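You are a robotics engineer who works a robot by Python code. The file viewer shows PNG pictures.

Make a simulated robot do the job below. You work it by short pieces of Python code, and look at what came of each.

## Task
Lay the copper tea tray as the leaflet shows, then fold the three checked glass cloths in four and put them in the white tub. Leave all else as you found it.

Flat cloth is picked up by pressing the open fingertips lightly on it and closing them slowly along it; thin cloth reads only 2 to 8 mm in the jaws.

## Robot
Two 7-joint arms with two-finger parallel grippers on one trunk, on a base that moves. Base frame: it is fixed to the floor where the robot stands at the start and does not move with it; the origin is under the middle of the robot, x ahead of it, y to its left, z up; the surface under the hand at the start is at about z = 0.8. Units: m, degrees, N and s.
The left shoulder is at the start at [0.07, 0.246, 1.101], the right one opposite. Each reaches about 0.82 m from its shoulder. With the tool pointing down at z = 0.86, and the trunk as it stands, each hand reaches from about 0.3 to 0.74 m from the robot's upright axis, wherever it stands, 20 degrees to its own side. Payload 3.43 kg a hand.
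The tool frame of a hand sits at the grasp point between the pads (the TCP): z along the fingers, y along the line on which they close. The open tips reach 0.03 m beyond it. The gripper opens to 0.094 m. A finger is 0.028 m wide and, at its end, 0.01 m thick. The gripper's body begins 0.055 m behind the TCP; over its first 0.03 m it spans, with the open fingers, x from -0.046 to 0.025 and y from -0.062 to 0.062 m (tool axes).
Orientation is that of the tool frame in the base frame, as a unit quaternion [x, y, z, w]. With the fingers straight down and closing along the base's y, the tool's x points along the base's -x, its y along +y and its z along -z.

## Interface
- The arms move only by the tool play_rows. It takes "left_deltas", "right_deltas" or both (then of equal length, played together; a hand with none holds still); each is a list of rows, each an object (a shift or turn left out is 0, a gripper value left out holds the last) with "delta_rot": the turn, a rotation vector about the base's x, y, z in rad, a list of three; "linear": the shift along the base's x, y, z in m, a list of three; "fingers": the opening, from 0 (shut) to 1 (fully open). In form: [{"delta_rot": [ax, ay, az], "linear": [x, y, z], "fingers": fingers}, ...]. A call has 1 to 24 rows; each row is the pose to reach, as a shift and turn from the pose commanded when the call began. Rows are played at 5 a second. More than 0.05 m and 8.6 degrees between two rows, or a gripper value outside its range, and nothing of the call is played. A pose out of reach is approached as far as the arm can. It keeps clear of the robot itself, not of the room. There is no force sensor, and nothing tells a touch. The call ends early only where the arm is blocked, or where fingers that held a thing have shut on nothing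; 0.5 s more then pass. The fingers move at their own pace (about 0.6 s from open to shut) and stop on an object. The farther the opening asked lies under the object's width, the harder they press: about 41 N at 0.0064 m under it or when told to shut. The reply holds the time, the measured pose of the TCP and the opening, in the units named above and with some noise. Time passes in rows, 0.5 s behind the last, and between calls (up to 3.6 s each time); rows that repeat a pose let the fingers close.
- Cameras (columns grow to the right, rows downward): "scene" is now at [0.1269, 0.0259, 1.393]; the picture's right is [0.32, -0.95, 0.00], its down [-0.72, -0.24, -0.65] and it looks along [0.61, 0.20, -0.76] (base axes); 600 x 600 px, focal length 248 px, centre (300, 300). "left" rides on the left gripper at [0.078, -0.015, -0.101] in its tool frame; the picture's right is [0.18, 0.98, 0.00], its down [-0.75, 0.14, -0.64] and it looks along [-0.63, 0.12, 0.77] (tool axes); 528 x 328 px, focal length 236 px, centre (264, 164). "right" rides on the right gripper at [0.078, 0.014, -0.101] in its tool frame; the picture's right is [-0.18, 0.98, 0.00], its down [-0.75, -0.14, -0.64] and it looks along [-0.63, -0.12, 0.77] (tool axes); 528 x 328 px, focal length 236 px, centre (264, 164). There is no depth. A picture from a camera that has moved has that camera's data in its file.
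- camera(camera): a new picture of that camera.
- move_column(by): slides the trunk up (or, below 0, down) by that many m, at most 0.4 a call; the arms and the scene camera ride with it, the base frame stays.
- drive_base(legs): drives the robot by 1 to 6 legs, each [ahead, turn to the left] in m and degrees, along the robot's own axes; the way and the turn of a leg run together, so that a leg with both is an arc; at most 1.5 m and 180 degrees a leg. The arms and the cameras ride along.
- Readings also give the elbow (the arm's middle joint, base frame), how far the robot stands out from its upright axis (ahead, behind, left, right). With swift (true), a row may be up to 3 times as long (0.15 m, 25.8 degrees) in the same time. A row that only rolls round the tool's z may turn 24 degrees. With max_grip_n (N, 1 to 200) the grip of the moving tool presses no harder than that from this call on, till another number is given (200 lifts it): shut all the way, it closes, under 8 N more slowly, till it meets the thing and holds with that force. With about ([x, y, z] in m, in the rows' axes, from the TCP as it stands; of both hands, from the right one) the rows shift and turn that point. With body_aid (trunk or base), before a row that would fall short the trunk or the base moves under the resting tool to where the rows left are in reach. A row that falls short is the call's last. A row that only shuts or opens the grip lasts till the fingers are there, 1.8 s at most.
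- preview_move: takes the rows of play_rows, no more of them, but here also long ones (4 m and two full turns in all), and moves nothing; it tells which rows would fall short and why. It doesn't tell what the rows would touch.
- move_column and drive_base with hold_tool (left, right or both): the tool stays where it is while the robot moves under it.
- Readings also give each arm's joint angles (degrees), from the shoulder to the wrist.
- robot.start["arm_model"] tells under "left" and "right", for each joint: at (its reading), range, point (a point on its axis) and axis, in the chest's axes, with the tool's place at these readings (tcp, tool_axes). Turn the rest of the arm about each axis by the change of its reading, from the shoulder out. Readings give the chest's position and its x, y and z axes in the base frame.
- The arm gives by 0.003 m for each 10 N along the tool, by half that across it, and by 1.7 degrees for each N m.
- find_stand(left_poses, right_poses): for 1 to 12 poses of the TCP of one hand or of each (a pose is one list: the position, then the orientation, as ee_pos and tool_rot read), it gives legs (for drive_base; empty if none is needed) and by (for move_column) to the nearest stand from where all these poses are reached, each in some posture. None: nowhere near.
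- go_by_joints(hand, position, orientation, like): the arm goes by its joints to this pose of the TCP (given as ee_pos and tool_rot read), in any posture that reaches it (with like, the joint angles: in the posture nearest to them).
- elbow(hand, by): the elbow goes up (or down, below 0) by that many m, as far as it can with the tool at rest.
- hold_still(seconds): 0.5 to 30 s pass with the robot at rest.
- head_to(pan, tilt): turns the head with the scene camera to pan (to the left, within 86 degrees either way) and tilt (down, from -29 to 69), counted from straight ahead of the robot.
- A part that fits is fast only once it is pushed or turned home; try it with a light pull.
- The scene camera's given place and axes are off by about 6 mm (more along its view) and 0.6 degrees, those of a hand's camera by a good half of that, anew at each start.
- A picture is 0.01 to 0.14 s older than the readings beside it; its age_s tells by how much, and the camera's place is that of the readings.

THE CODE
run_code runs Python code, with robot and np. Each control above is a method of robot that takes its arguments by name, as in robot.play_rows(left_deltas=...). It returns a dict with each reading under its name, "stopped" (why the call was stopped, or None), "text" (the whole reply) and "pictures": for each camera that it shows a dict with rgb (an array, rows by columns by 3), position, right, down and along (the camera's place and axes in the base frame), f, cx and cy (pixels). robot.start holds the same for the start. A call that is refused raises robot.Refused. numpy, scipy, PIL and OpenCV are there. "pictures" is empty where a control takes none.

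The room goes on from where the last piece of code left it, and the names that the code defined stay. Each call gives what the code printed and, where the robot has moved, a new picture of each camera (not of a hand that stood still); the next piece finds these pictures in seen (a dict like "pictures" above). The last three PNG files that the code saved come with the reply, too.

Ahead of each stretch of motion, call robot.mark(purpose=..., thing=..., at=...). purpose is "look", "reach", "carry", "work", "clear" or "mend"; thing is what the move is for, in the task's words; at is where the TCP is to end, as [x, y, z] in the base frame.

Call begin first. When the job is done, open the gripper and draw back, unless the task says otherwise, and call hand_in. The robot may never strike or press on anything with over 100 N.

Request:
begin()

```text
The code runs in /workdir/runs/start0.
time_s: 0.0
left_ee_pos: [0.514, 0.2837, 1.0324]
left_tool_rot: [0.0, 1.0, 0.0, 0.0]
left_gripper_width: 0.0941
left_joint angles: [152.2, 33.7, 23.2, 96.3, -17.3, -85.1, 48.7]
left_elbow: [0.209, 0.397, 1.307]
right_ee_pos: [0.3942, -0.1574, 1.0762]
right_tool_rot: [0.001, 1.0, -0.001, 0.001]
right_gripper_width: 0.0941
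right_joint angles: [150.7, 43.4, 53.6, 117.9, 100.2, 99.5, -152.7]
right_elbow: [0.196, -0.428, 1.29]
trunk travel left (down, up): [-0.681, 0.159]
robot x, y, heading: [0.0021, 0.0003, -0.0]
stands out: [0.57, 0.27, 0.47, 0.5]
chest position: [0.0002, 0.0001, 1.1005]
chest axes: [[1.0, 0.0, -0.0002], [0.0, 1.0, -0.0001], [0.0002, 0.0001, 1.0]]
head pan, tilt: [18.5, 49.8]
at 0 s; pictures: scene, right, left
```

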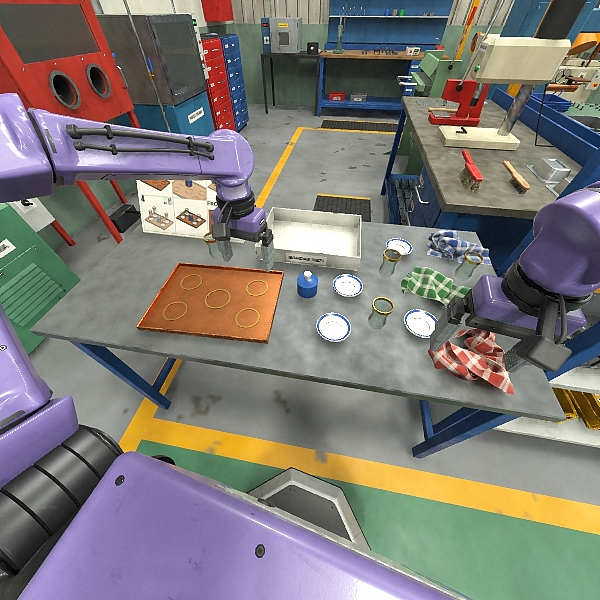

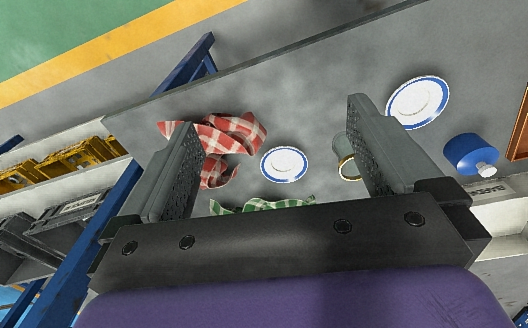

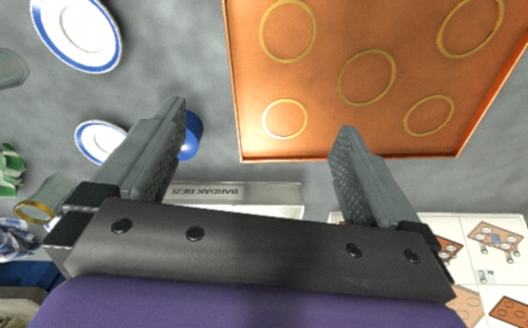

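```python
from PIL import Image
import cv2, json
print(robot.start.keys())
print(robot.start['arm_model'])
P=robot.start['pictures']
for k,v in P.items():
    print(k,{a:b for a,b in v.items() if a!='rgb'})
def crop(p,box,s,name):
    im=Image.fromarray(np.asarray(p['rgb'],dtype=np.uint8)).crop(box)
    im=im.resize((int(im.width*s),int(im.height*s)),Image.LANCZOS); im.save(name)
crop(P['scene'],(120,160,320,360),5,'a.png')
crop(P['scene'],(280,200,540,410),4,'b.png')
crop(P['left'],(380,190,528,328),6,'c.png')
```

```text
dict_keys(['stopped', 'text', 'time_s', 'left_ee_pos', 'left_tool_rot', 'left_gripper_width', 'left_joint angles', 'left_elbow', 'right_ee_pos', 'right_tool_rot', 'right_gripper_width', 'right_joint angles', 'right_elbow', 'trunk travel left (down, up)', 'robot x, y, heading', 'stands out', 'chest position', 'chest axes', 'head pan, tilt', 'pictures', 'arm_model'])
{'left': {'at': [152.25, 33.7, 23.16, 96.29, -17.32, -85.12, 48.66], 'range': [[-66.0, 170.0], [-23.0, 147.0], [-147.0, 147.0], [2.0, 144.0], [-164.0, 164.0], [-164.0, 164.0], [-172.0, 172.0]], 'point': [[0.0698, 0.1769, 0.0001], [0.0698, 0.2461, 0.0001], [0.1035, 0.2943, 0.0641], [0.2091, 0.3971, 0.2064], [0.3163, 0.3711, 0.1937], [0.5136, 0.2833, 0.1222], [0.5136, 0.2833, 0.0672]], 'axis': [[0.0, -1.0, -0.0001], [-0.885, -0.0001, 0.4655], [-0.3873, -0.5548, -0.7364], [0.1106, 0.765, -0.6345], [-0.8674, 0.3859, 0.3141], [-0.6503, -0.5723, 0.4996], [-0.0001, -0.0009, 1.0]], 'slides': [False, False, False, False, False, False, False], 'tcp': [0.5136, 0.2834, -0.0678], 'tool_axes': [[-1.0, 0.0002, -0.0001], [0.0002, 1.0, 0.0009], [0.0001, 0.0009, -1.0]]}, 'right': {'at': [150.69, 43.4, 53.61, 117.95, 100.23, 99.47, -152.71], 'range': [[-66.0, 170.0], [-23.0, 147.0], [-147.0, 147.0], [2.0, 144.0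], [-164.0, 164.0], [-164.0, 164.0], [-172.0, 172.0]], 'point': [[0.0698, -0.1772, 0.0001], [0.0698, -0.2464, 0.0], [0.1007, -0.3061, 0.0551], [0.1962, -0.428, 0.1892], [0.2731, -0.3482, 0.1948], [0.3935, -0.1574, 0.1659], [0.3936, -0.1575, 0.1109]], 'axis': [[0.0, -1.0, -0.0001], [0.8721, 0.0001, -0.4894], [0.3556, -0.6872, 0.6335], [-0.5026, 0.4309, 0.7495], [0.5295, 0.8387, -0.1271], [-0.3948, 0.7695, -0.5019], [0.0016, -0.0014, -1.0]], 'slides': [False, False, False, False, False, False, False], 'tcp': [0.3938, -0.1577, -0.0241], 'tool_axes': [[-1.0, 0.0018, -0.0016], [0.0018, 1.0, -0.0014], [0.0016, -0.0014, -1.0]]}}
scene {'position': array([0.1269, 0.0259, 1.393 ]), 'right': array([ 3.180e-01, -9.481e-01,  1.000e-04]), 'down': array([-0.7245, -0.243 , -0.645 ]), 'along': array([ 0.6116,  0.205 , -0.7642]), 'f': 247.5, 'cx': 300.0, 'cy': 300.0, 'age_s': 0.032}
right {'position': array([ 0.3161, -0.1431,  1.1753]), 'right': array([ 0.1861,  0.9826, -0.0015]), 'down': array([ 0.7531, -0.1416,  0.6425]), 'along': array([ 0.631 , -0.1208, -0.7663]), 'f': 236.5, 'cx': 264.0, 'cy': 164.0, 'age_s': 0.05}
left {'position': array([0.4366, 0.2691, 1.1336]), 'right': array([-1.836e-01,  9.830e-01,  6.000e-04]), 'down': array([0.7543, 0.1405, 0.6413]), 'along': array([ 0.6303,  0.1182, -0.7672]), 'f': 236.5, 'cx': 264.0, 'cy': 164.0, 'age_s': 0.053}
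at 0 s; pictures: a.png, b.png, c.png
```

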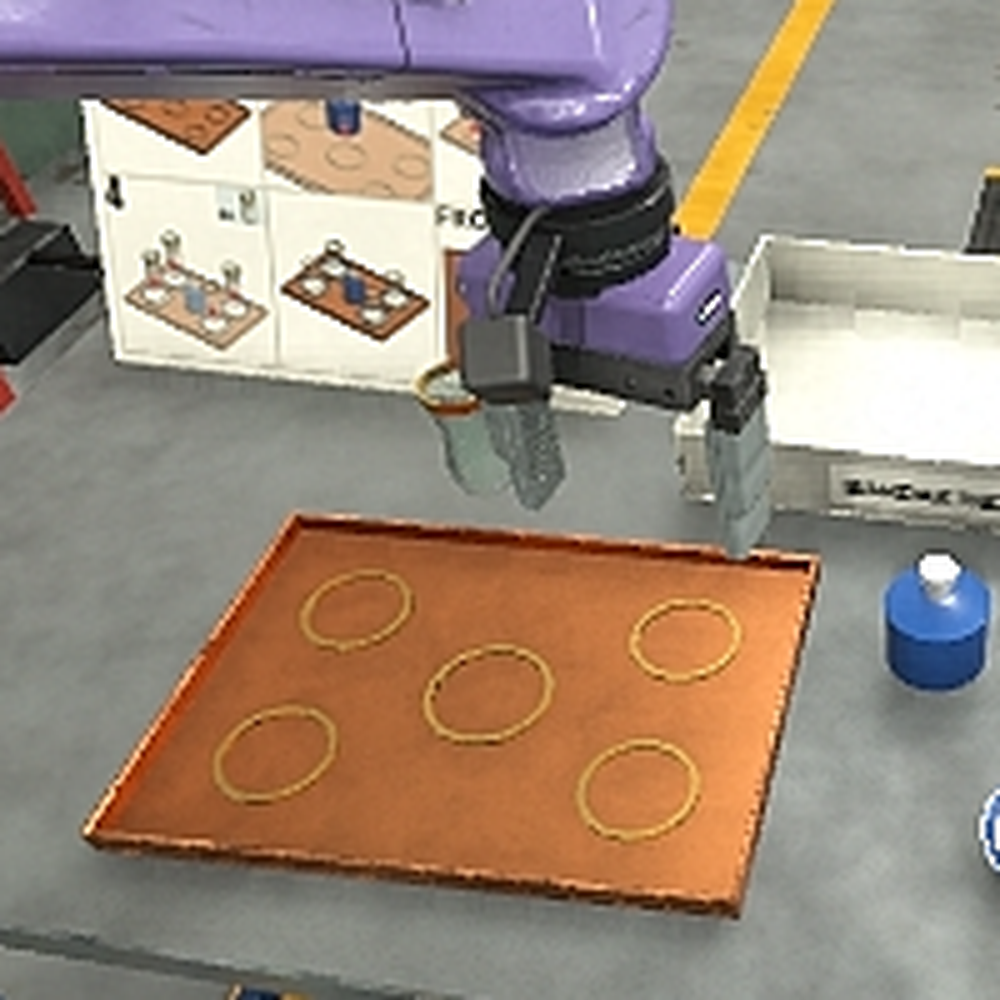

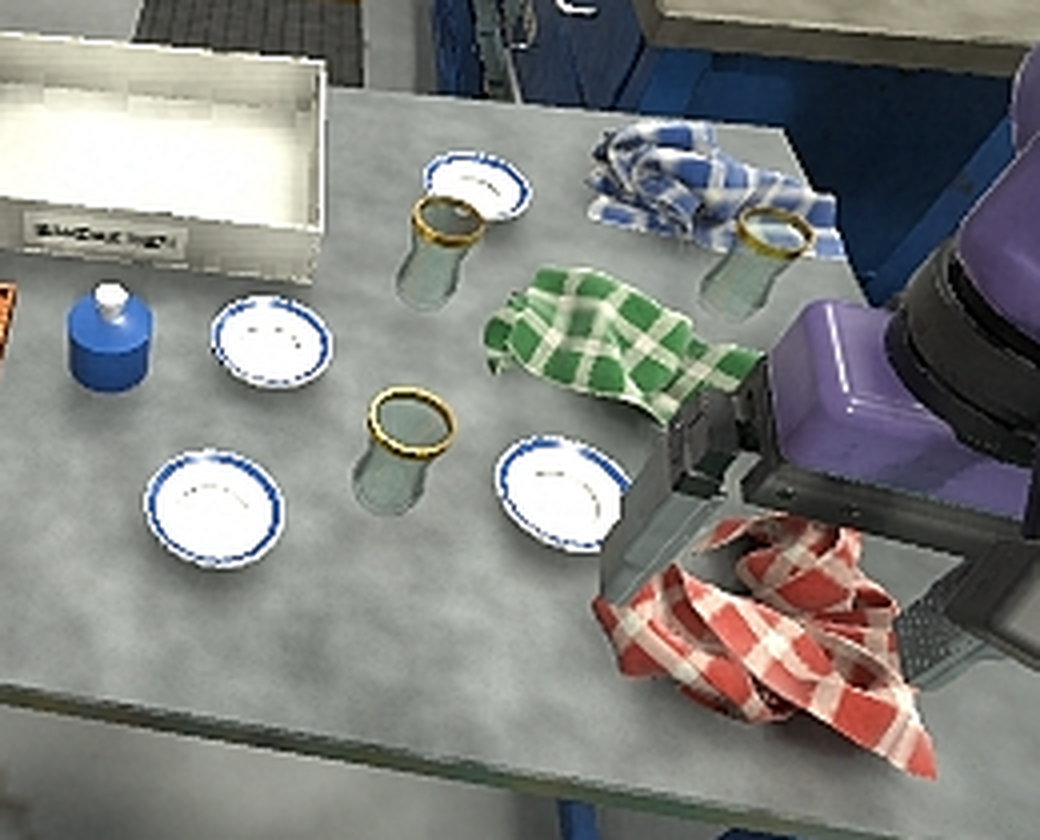

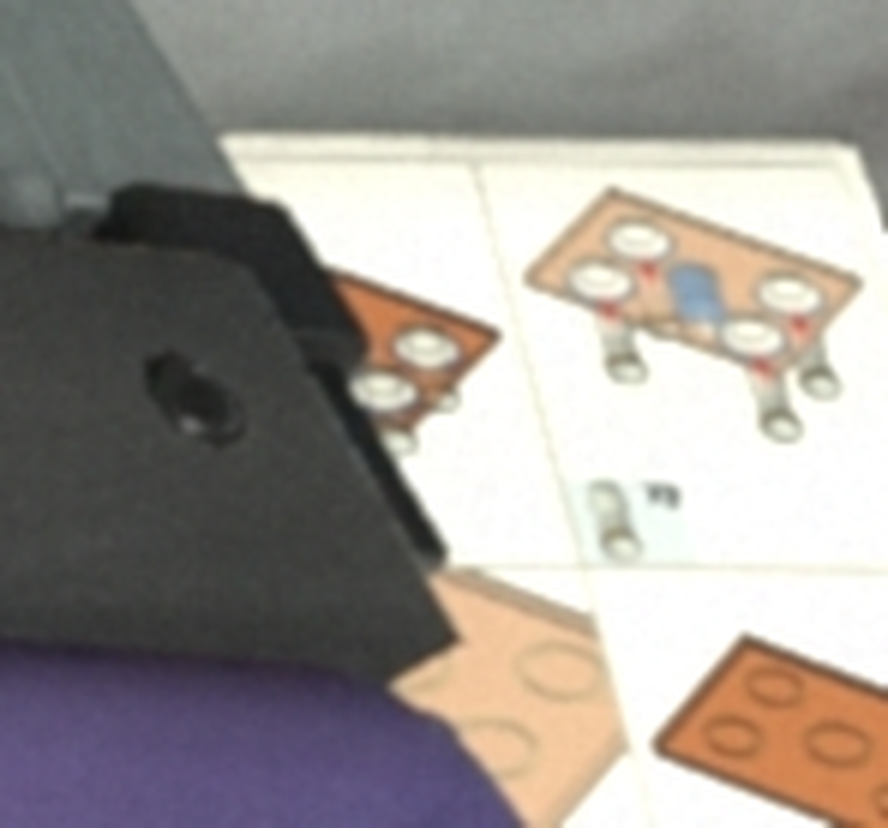

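```python
from scipy.spatial.transform import Rotation as R
np.set_printoptions(precision=4,suppress=True,linewidth=150)
def ray(p,u,v):
    d=np.array(p['along'])+np.array(p['right'])*(u-p['cx'])/p['f']+np.array(p['down'])*(v-p['cy'])/p['f']
    return np.array(p['position']),d/np.linalg.norm(d)
def bp(p,u,v,z=0.8):
    o,d=ray(p,u,v); return o+d*(z-o[2])/d[2]
def proj(p,X):
    d=np.asarray(X)-np.array(p['position']); z=d@np.array(p['along'])
    return np.stack([p['cx']+p['f']*(d@np.array(p['right']))/z, p['cy']+p['f']*(d@np.array(p['down']))/z],-1)
def tri(obs):
    A=np.zeros((3,3));b=np.zeros(3);rs=[]
    for p,u,v in obs:
        o,d=ray(p,u,v);M=np.eye(3)-np.outer(d,d);A+=M;b+=M@o;rs.append((o,M))
    X=np.linalg.solve(A,b); return X,[float(np.linalg.norm(M@(X-o))) for o,M in rs]
S0=P['scene'];L0=P['left'];R0=P['right']
pts=dict(tNL=(137,328),tNR=(268,342),tFR=(284,272),tFL=(179,263.5),rC=(217.8,299),rFL=(191.3,282),rFR=(257,288),rNL=(175.2,310.8),rNR=(247.7,318),
 bowl=(307,291),s1=(333.5,327.5),s2=(348,285.5),s3=(421,323),s4=(399,246.5),g1=(377,322),g2=(386.5,272),g3=(463,273),g4=(216,254),
 tabNL=(30,331),tabNR=(566,421),tabFR=(476,232),tubNL=(262,261),tubNR=(358,270),leafL=(143,232),leafR=(244,243),red=(475,360),green=(435,285),blue=(455,245))
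for k,(u,v) in pts.items(): print(k,bp(S0,u,v))
print(tri([(S0,217.8,299),(L0,367,77)]))
print(tri([(S0,257,288),(L0,285,118.5)]))
print(tri([(S0,247.7,318),(L0,288,31)]))
print(tri([(S0,191.3,282),(L0,429,115)]))
print(tri([(S0,333.5,327.5),(R0,417,102)]))
print(tri([(S0,421,323),(R0,284,164.5)]))
print(tri([(S0,307.7,274),(R0,487,170)]))
```

```text
tNL [0.3537 0.5939 0.8   ]
tNR [0.4307 0.2203 0.8   ]
tFR [0.7043 0.2779 0.8   ]
tFL [0.6258 0.6501 0.8   ]
rC [0.5231 0.4314 0.8   ]
rFL [0.5606 0.5542 0.8   ]
rFR [0.6054 0.3346 0.8   ]
rNL [0.4409 0.5292 0.8   ]
rNR [0.4864 0.3093 0.8   ]
bowl [0.6448 0.1756 0.8   ]
s1 [0.5342 0.0611 0.8   ]
s2 [0.7112 0.0548 0.8   ]
s3 [ 0.6304 -0.1764  0.8   ]
s4 [ 0.9768 -0.0896  0.8   ]
g1 [ 0.5933 -0.0546  0.8   ]
g2 [ 0.8173 -0.0589  0.8   ]
g3 [ 0.8962 -0.3099  0.8   ]
g4 [0.7144 0.5523 0.8   ]
tabNL [0.249  0.8741 0.8   ]
tabNR [ 0.4561 -0.4865  0.8   ]
tabFR [ 1.1744 -0.3807  0.8   ]
tubNL [0.7328 0.3739 0.8   ]
tubNR [0.7959 0.0365 0.8   ]
leafL [0.742  0.9079 0.8   ]
leafR [0.8074 0.4839 0.8   ]
red [ 0.5526 -0.3119  0.8   ]
green [ 0.8049 -0.2173  0.8   ]
blue [ 1.0551 -0.2939  0.8   ]
(array([0.5303, 0.4389, 0.7892]), [6.822457327249741e-05, 6.822457327238981e-05])
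(array([0.6164, 0.3394, 0.7887]), [0.0020301070288521045, 0.0020301070288521626])
(array([0.4926, 0.3124, 0.7912]), [0.0014386934951382008, 0.0014386934951380853])
(array([0.569 , 0.5651, 0.7889]), [0.000721001125984178, 0.0007210011259842093])
(array([0.5179, 0.0599, 0.8288]), [0.0028925415572038766, 0.0028925415572039564])
(array([ 0.5887, -0.1591,  0.8514]), [0.001449798049968619, 0.0014497980499687145])
(array([0.6432, 0.1747, 0.8776]), [7.891024566895025e-06, 7.89102456658557e-06])
at 0 s; pictures: none, as the robot has not moved
```

```python
from scipy.spatial.transform import Slerp
DOWN=R.from_quat([0,1,0,0])
def ori(yaw=0,pitch=0,roll=0):
    # pitch>0: fingers lean toward heading 'yaw'; roll about heading axis
    return R.from_euler('z',yaw,degrees=True)*R.from_euler('x',roll,degrees=True)*R.from_euler('y',-pitch,degrees=True)*DOWN
last=robot.start
cmd={h:[np.array(last[h+'_ee_pos'],float),R.from_quat(last[h+'_tool_rot'])] for h in('left','right')}
def sync(r,hs=('left','right')):
    for h in hs: cmd[h]=[np.array(r[h+'_ee_pos'],float),R.from_quat(r[h+'_tool_rot'])]
def show(r):
    print('t',r['time_s'],'stopped',r['stopped'])
    for h in('left','right'):
        if h+'_ee_pos' in r:
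            e=(R.from_quat(r[h+'_tool_rot'])*cmd[h][1].inv()).magnitude()*57.3
            print(' ',h,r[h+'_ee_pos'],'err',np.array(r[h+'_ee_pos'])-cmd[h][0],'%.1fdeg'%e,'w',r[h+'_gripper_width'],'J',r[h+'_joint angles'],'el',r[h+'_elbow'])
def seg(p0,r0,p1,r1,n=None,step=0.045,ang=8.0):
    p0=np.array(p0,float);p1=np.array(p1,float)
    if n is None: n=max(1,int(np.ceil(max(np.linalg.norm(p1-p0)/step,(r1*r0.inv()).magnitude()*57.3/ang))))
    rv=(r1*r0.inv()).as_rotvec()
    return [(p0+(p1-p0)*i/n,R.from_rotvec(rv*i/n)*r0) for i in range(1,n+1)]
def path(h,wps,start=None):
    # wps: dicts p, r, g (opening 0..1), n, step
    p,r=start or cmd[h]; out=[]
    for w in wps:
        p1=np.array(w.get('p',p),float); r1=w.get('r',r)
        s=seg(p,r,p1,r1,w.get('n'),w.get('step',0.045),w.get('ang',8.0))
        for q,o in s: out.append((q,o,w.get('g')))
        p,r=p1,r1
    return out
def torows(h,ps):
    p0,r0=cmd[h]; rows=[]
    for q,o,g in ps:
        d={'linear':[float(x) for x in q-p0],'delta_rot':[float(x) for x in (o*r0.inv()).as_rotvec()]}
        if g is not None: d['fingers']=float(np.clip(g,0,1))
        rows.append(d)
    return rows
def play(left=None,right=None,quiet=False,**kw):
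    global last
    ps={k:list(v) for k,v in(('left',left),('right',right)) if v}
    n=max(len(v) for v in ps.values())
    for v in ps.values():
        while len(v)<n: v.append((v[-1][0],v[-1][1],None))
    k=int(np.ceil(n/24)); sz=int(np.ceil(n/k))
    for i in range(0,n,sz):
        a={h+'_deltas':torows(h,v[i:i+sz]) for h,v in ps.items()}
        r=robot.play_rows(**a,**kw); last=r
        for h,v in ps.items():
            e=v[i:i+sz][-1]; cmd[h]=[e[0].copy(),e[1]]
        if r['stopped']:
            show(r); print(r['text']); sync(r,ps.keys()); return r
    if not quiet: show(r)
    return r
def prev(left=None,right=None):
    ps={k:list(v) for k,v in(('left',left),('right',right)) if v}
    n=max(len(v) for v in ps.values())
    for v in ps.values():
        while len(v)<n: v.append((v[-1][0],v[-1][1],None))
    idx=np.unique(np.round(np.linspace(0,n-1,min(n,24))).astype(int))
    r=robot.preview_move(**{h+'_deltas':torows(h,[v[i] for i in idx]) for h,v in ps.items()})
    print(r['text']); return r
pl=path('left',[dict(p=[0.59,0.66,1.06],r=ori(0,43))])
r=prev(left=pl)
```

```text
every row is in reach
at 0 s; pictures: scene
```

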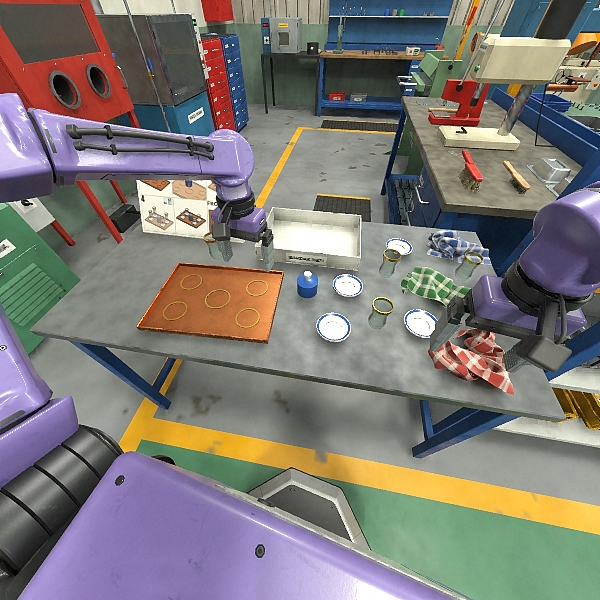

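```python
robot.mark(purpose='look',thing='leaflet',at=[0.59,0.66,1.06])
r=play(left=pl)
L1=robot.camera(camera='left')['pictures']['left']; S1=robot.camera(camera='scene')['pictures']['scene']
im=Image.fromarray(L1['rgb']).rotate(180).resize((1584,984),Image.LANCZOS); im.save('a.png')
```

```text
t 2.5 stopped None
  left [0.5896, 0.66, 1.0602] err [-0.0004  0.      0.0002] 0.3deg w 0.0941 J [145.3, 68.0, 25.6, 56.8, -34.2, -60.5, -11.9] el [0.161, 0.51, 1.184]
  right [0.3942, -0.1576, 1.0761] err [ 0.     -0.0002 -0.0001] 0.0deg w 0.0941 J [150.7, 43.4, 53.6, 117.9, 100.3, 99.5, -152.7] el [0.196, -0.428, 1.289]
at 2 s; pictures: scene, left, a.png
```

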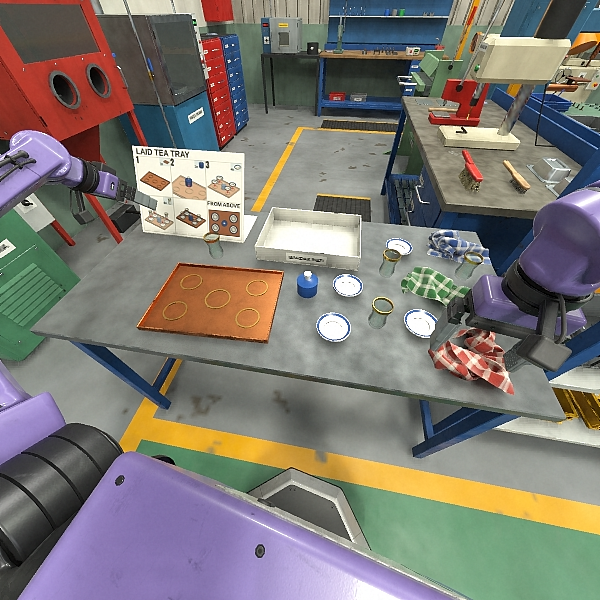

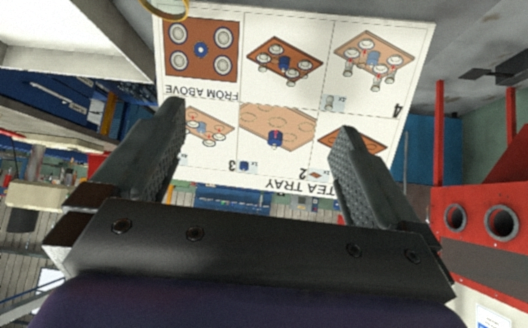

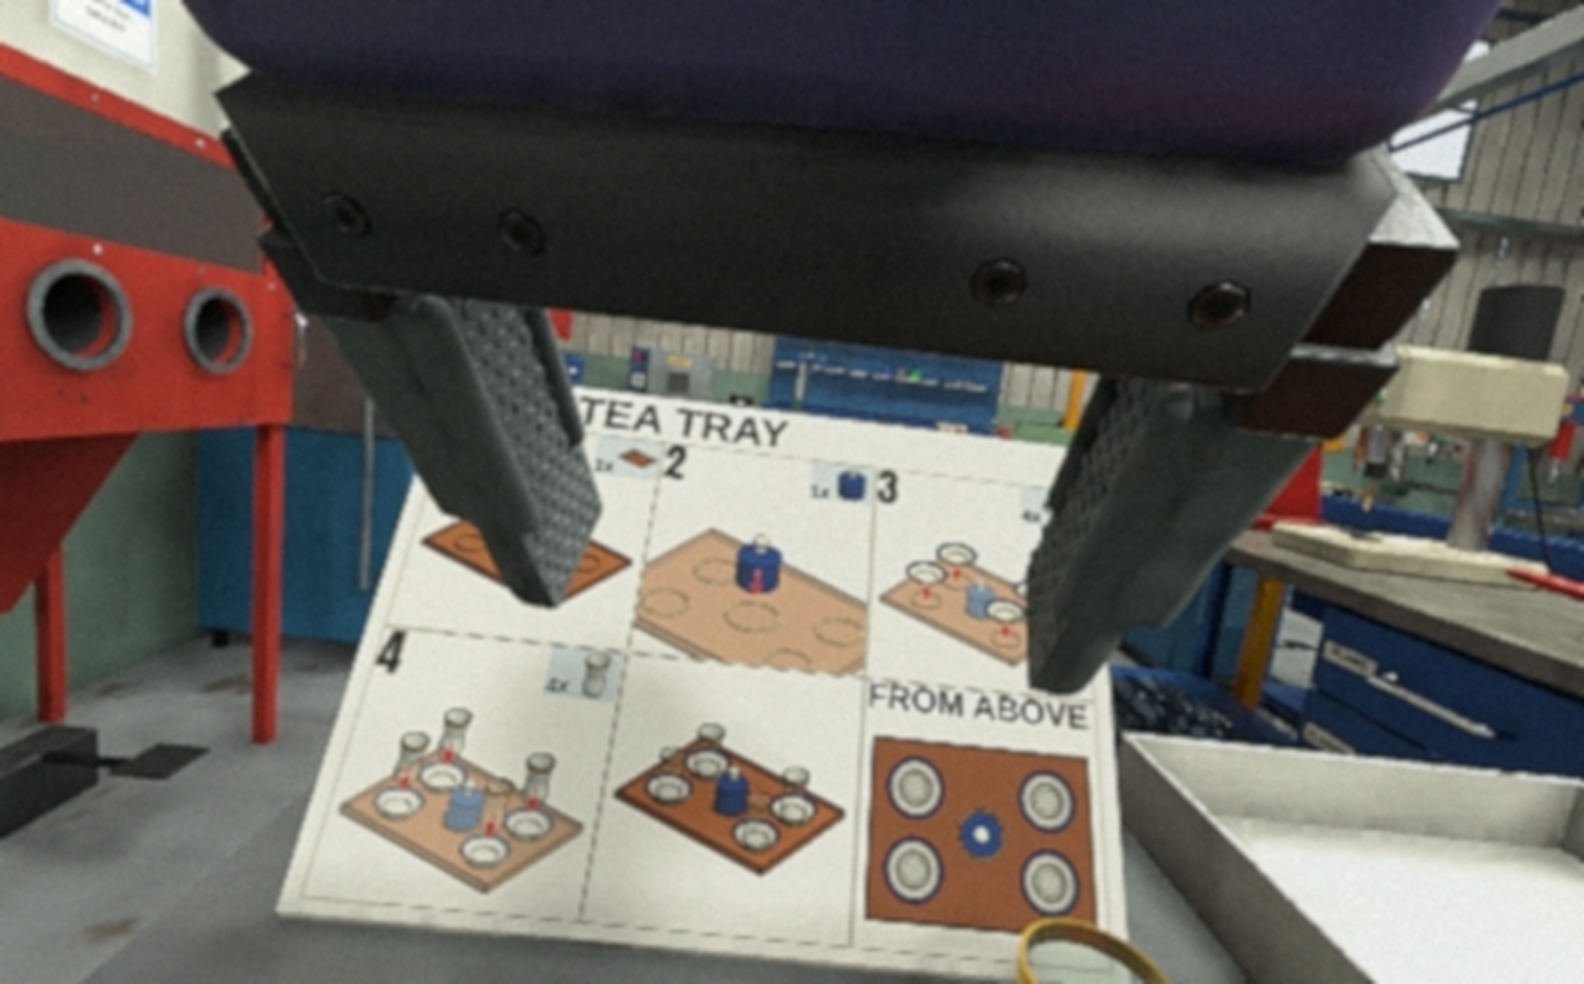

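```python
def avg(cam,n=6):
    ps=[robot.camera(camera=cam)['pictures'][cam] for i in range(n)]
    p=dict(ps[-1]); p['rgb']=np.mean([q['rgb'] for q in ps],0).round().astype(np.uint8)
    for k in('position','right','down','along'): p[k]=np.mean([q[k] for q in ps],0)
    return p
S1=avg('scene');L1=avg('left');R1=avg('right')
crop(S1,(125,140,260,265),8,'a.png')
im=Image.fromarray(L1['rgb']).crop((150,0,440,120)).rotate(180); im.resize((im.width*6,im.height*6),Image.LANCZOS).save('b.png')
crop(R1,(240,60,528,220),6,'c.png')
```

```text
at 2 s; pictures: a.png, b.png, c.png
```

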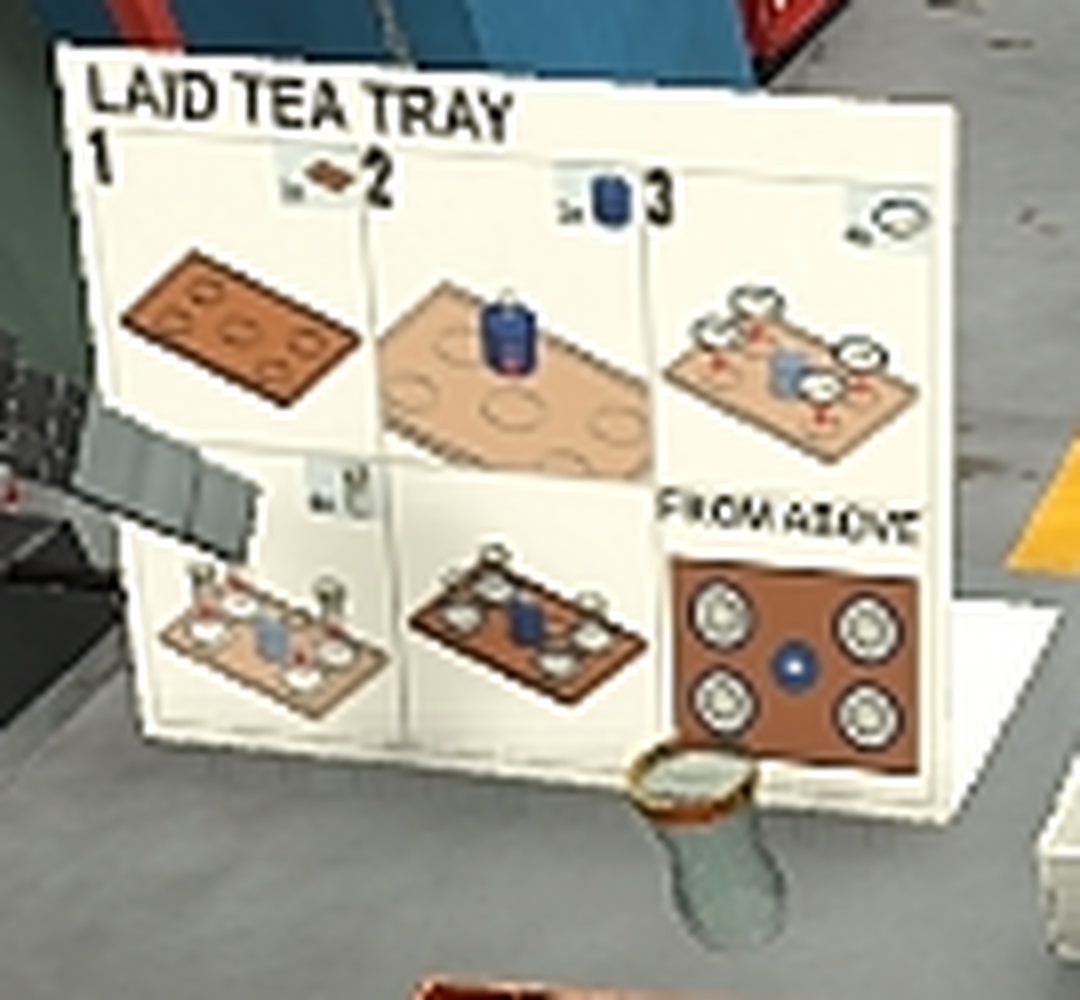

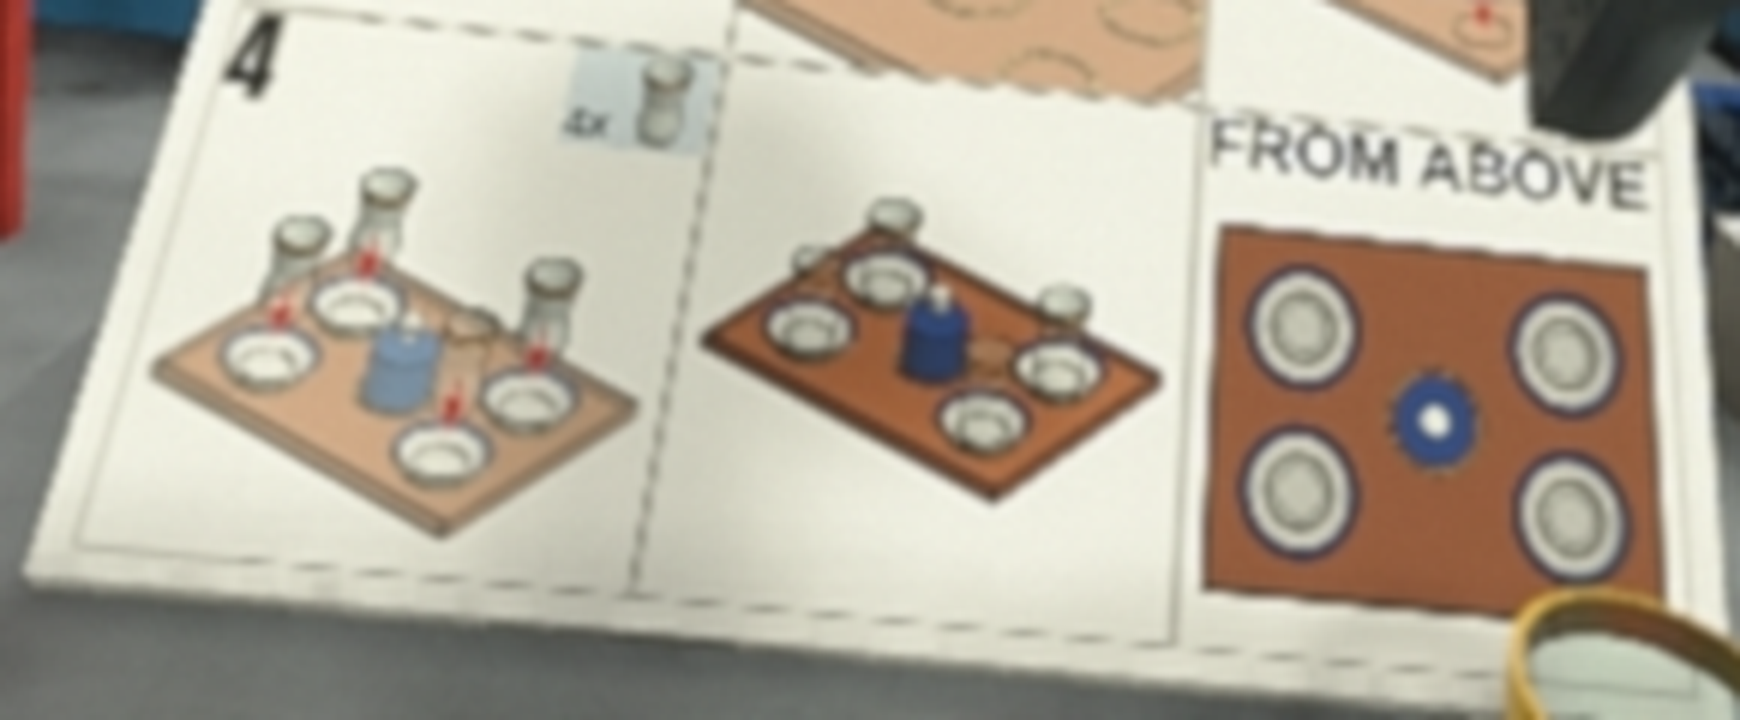

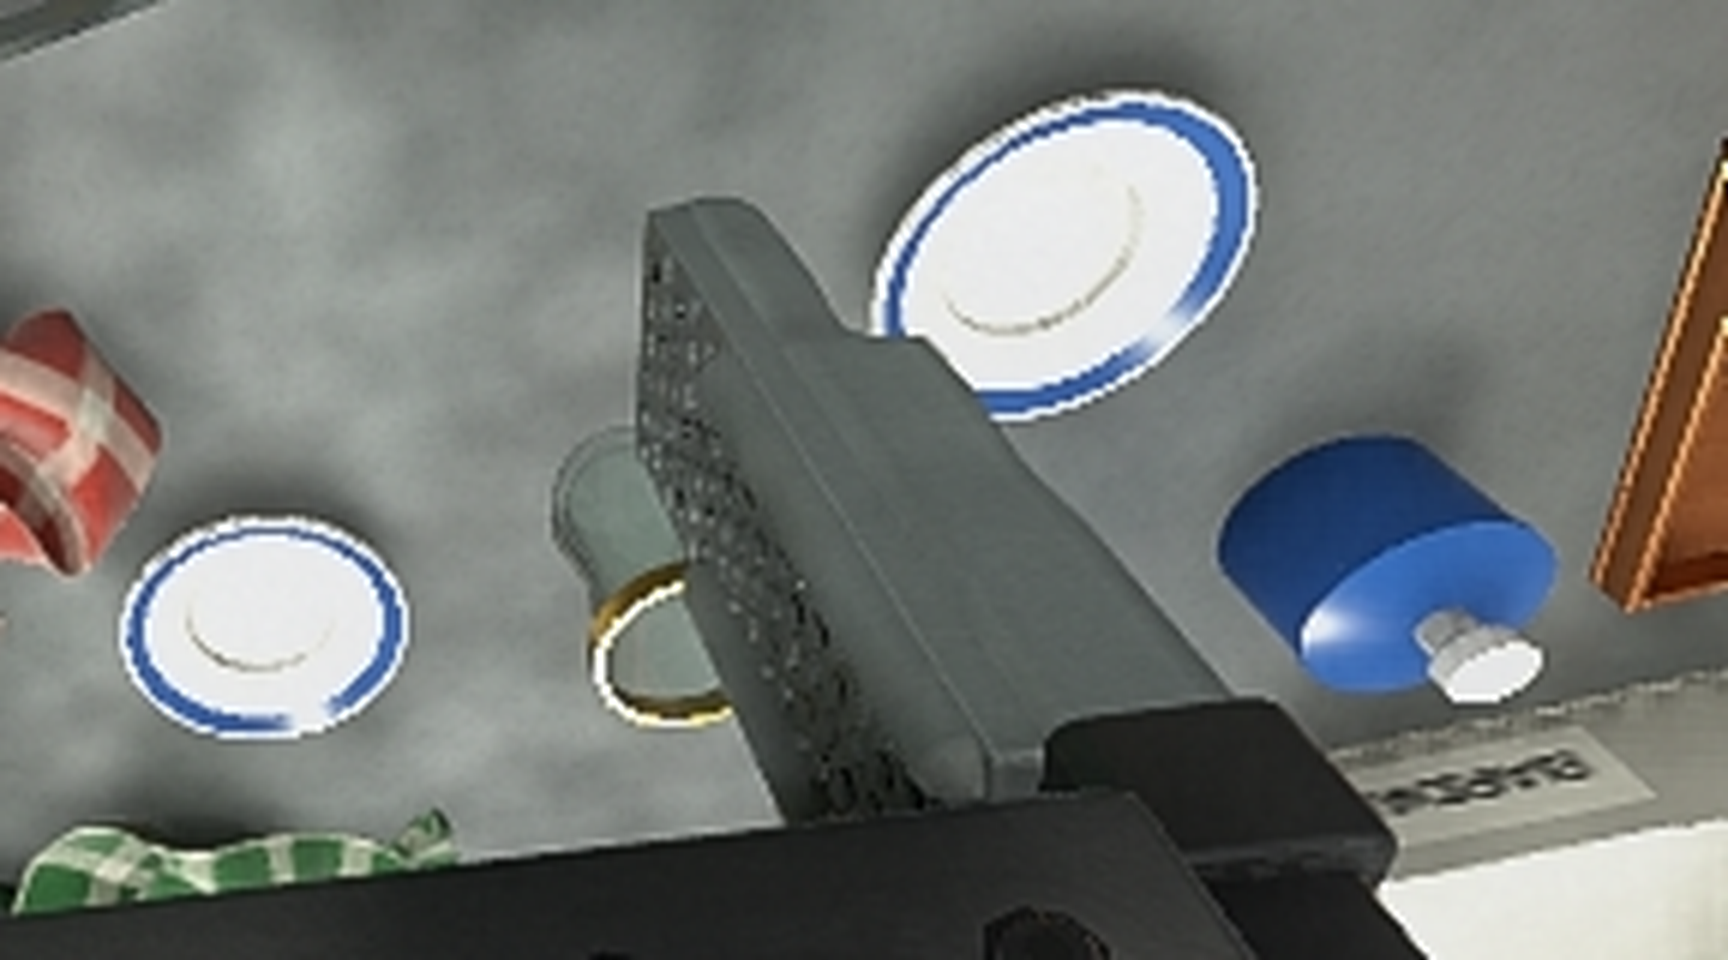

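```python
from scipy.optimize import least_squares
from scipy.ndimage import map_coordinates, gaussian_filter
for p,c in((S0,'scene'),(S1,'scene'),(L0,'left'),(L1,'left'),(R0,'right'),(R1,'right')): p['cam']=c
CAL={c:np.zeros(6) for c in('scene','left','right')}
def corr(p,cal=None):
    c=(cal or CAL)[p['cam']]
    M=np.stack([p['right'],p['down'],p['along']],1)
    U,_,Vt=np.linalg.svd(M); M=U@Vt
    q=dict(p); q['position']=np.array(p['position'])+M@c[:3]; M2=M@R.from_rotvec(c[3:]).as_matrix()
    q['right'],q['down'],q['along']=M2.T; return q
def bps(p,uv,z):
    uv=np.atleast_2d(np.array(uv,float))
    d=np.array(p['along'])+np.outer((uv[:,0]-p['cx'])/p['f'],p['right'])+np.outer((uv[:,1]-p['cy'])/p['f'],p['down'])
    return np.array(p['position'])+d*((z-p['position'][2])/d[:,2])[:,None]
def samp(img,uv): # uv continuous coords, pixel centre at +0.5
    return map_coordinates(img,[uv[...,1]-0.5,uv[...,0]-0.5],order=1,mode='nearest')
def circ(c,n=72):
    t=np.linspace(0,2*np.pi,n,endpoint=False)
    return np.stack([c[0]+c[3]*np.cos(t),c[1]+c[3]*np.sin(t),np.full(n,c[2])],1)
def ortho(p,xr,yr,z,res=0.001,cal=True):
    q=corr(p) if cal else p
    xs=np.arange(xr[1],xr[0],-res); ys=np.arange(yr[1],yr[0],-res)
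    X=np.stack(np.broadcast_arrays(xs[:,None],ys[None,:],z),-1)
    uv=proj(q,X).astype(np.float32)-0.5
    return cv2.remap(np.ascontiguousarray(p['rgb']),uv[...,0],uv[...,1],cv2.INTER_CUBIC)
def ogrid(p,xr,yr,z,res,name,pts=[],gs=0.05):
    im=ortho(p,xr,yr,z,res).copy(); ov=im.copy()
    for x in np.arange(np.ceil(xr[0]/gs)*gs,xr[1],gs):
        v=int(round((xr[1]-x)/res)); cv2.line(ov,(0,v),(im.shape[1],v),(255,255,0),1); cv2.putText(im,'%.2f'%x,(2,v-2),0,0.45,(255,255,0),1);cv2.putText(ov,'%.2f'%x,(2,v-2),0,0.45,(255,255,0),1)
    for y in np.arange(np.ceil(yr[0]/gs)*gs,yr[1],gs):
        u=int(round((yr[1]-y)/res)); cv2.line(ov,(u,0),(u,im.shape[0]),(255,255,0),1); cv2.putText(im,'%.2f'%y,(u+2,12),0,0.45,(255,255,0),1);cv2.putText(ov,'%.2f'%y,(u+2,12),0,0.45,(255,255,0),1)
    im=cv2.addWeighted(im,0.7,ov,0.3,0)
    for q in pts: cv2.circle(im,(int((yr[1]-q[1])/res),int((xr[1]-q[0])/res)),4,(255,0,255),-1)
    Image.fromarray(im).save(name)
ogrid(S1,(0.2,1.25),(-0.6,0.95),0.786,0.001,'a.png',gs=0.1)
crop(S1,(290,230,490,350),8,'b.png')
crop(L0,(0,0,264,240),5,'c.png')
```

```text
at 2 s; pictures: a.png, b.png, c.png
```

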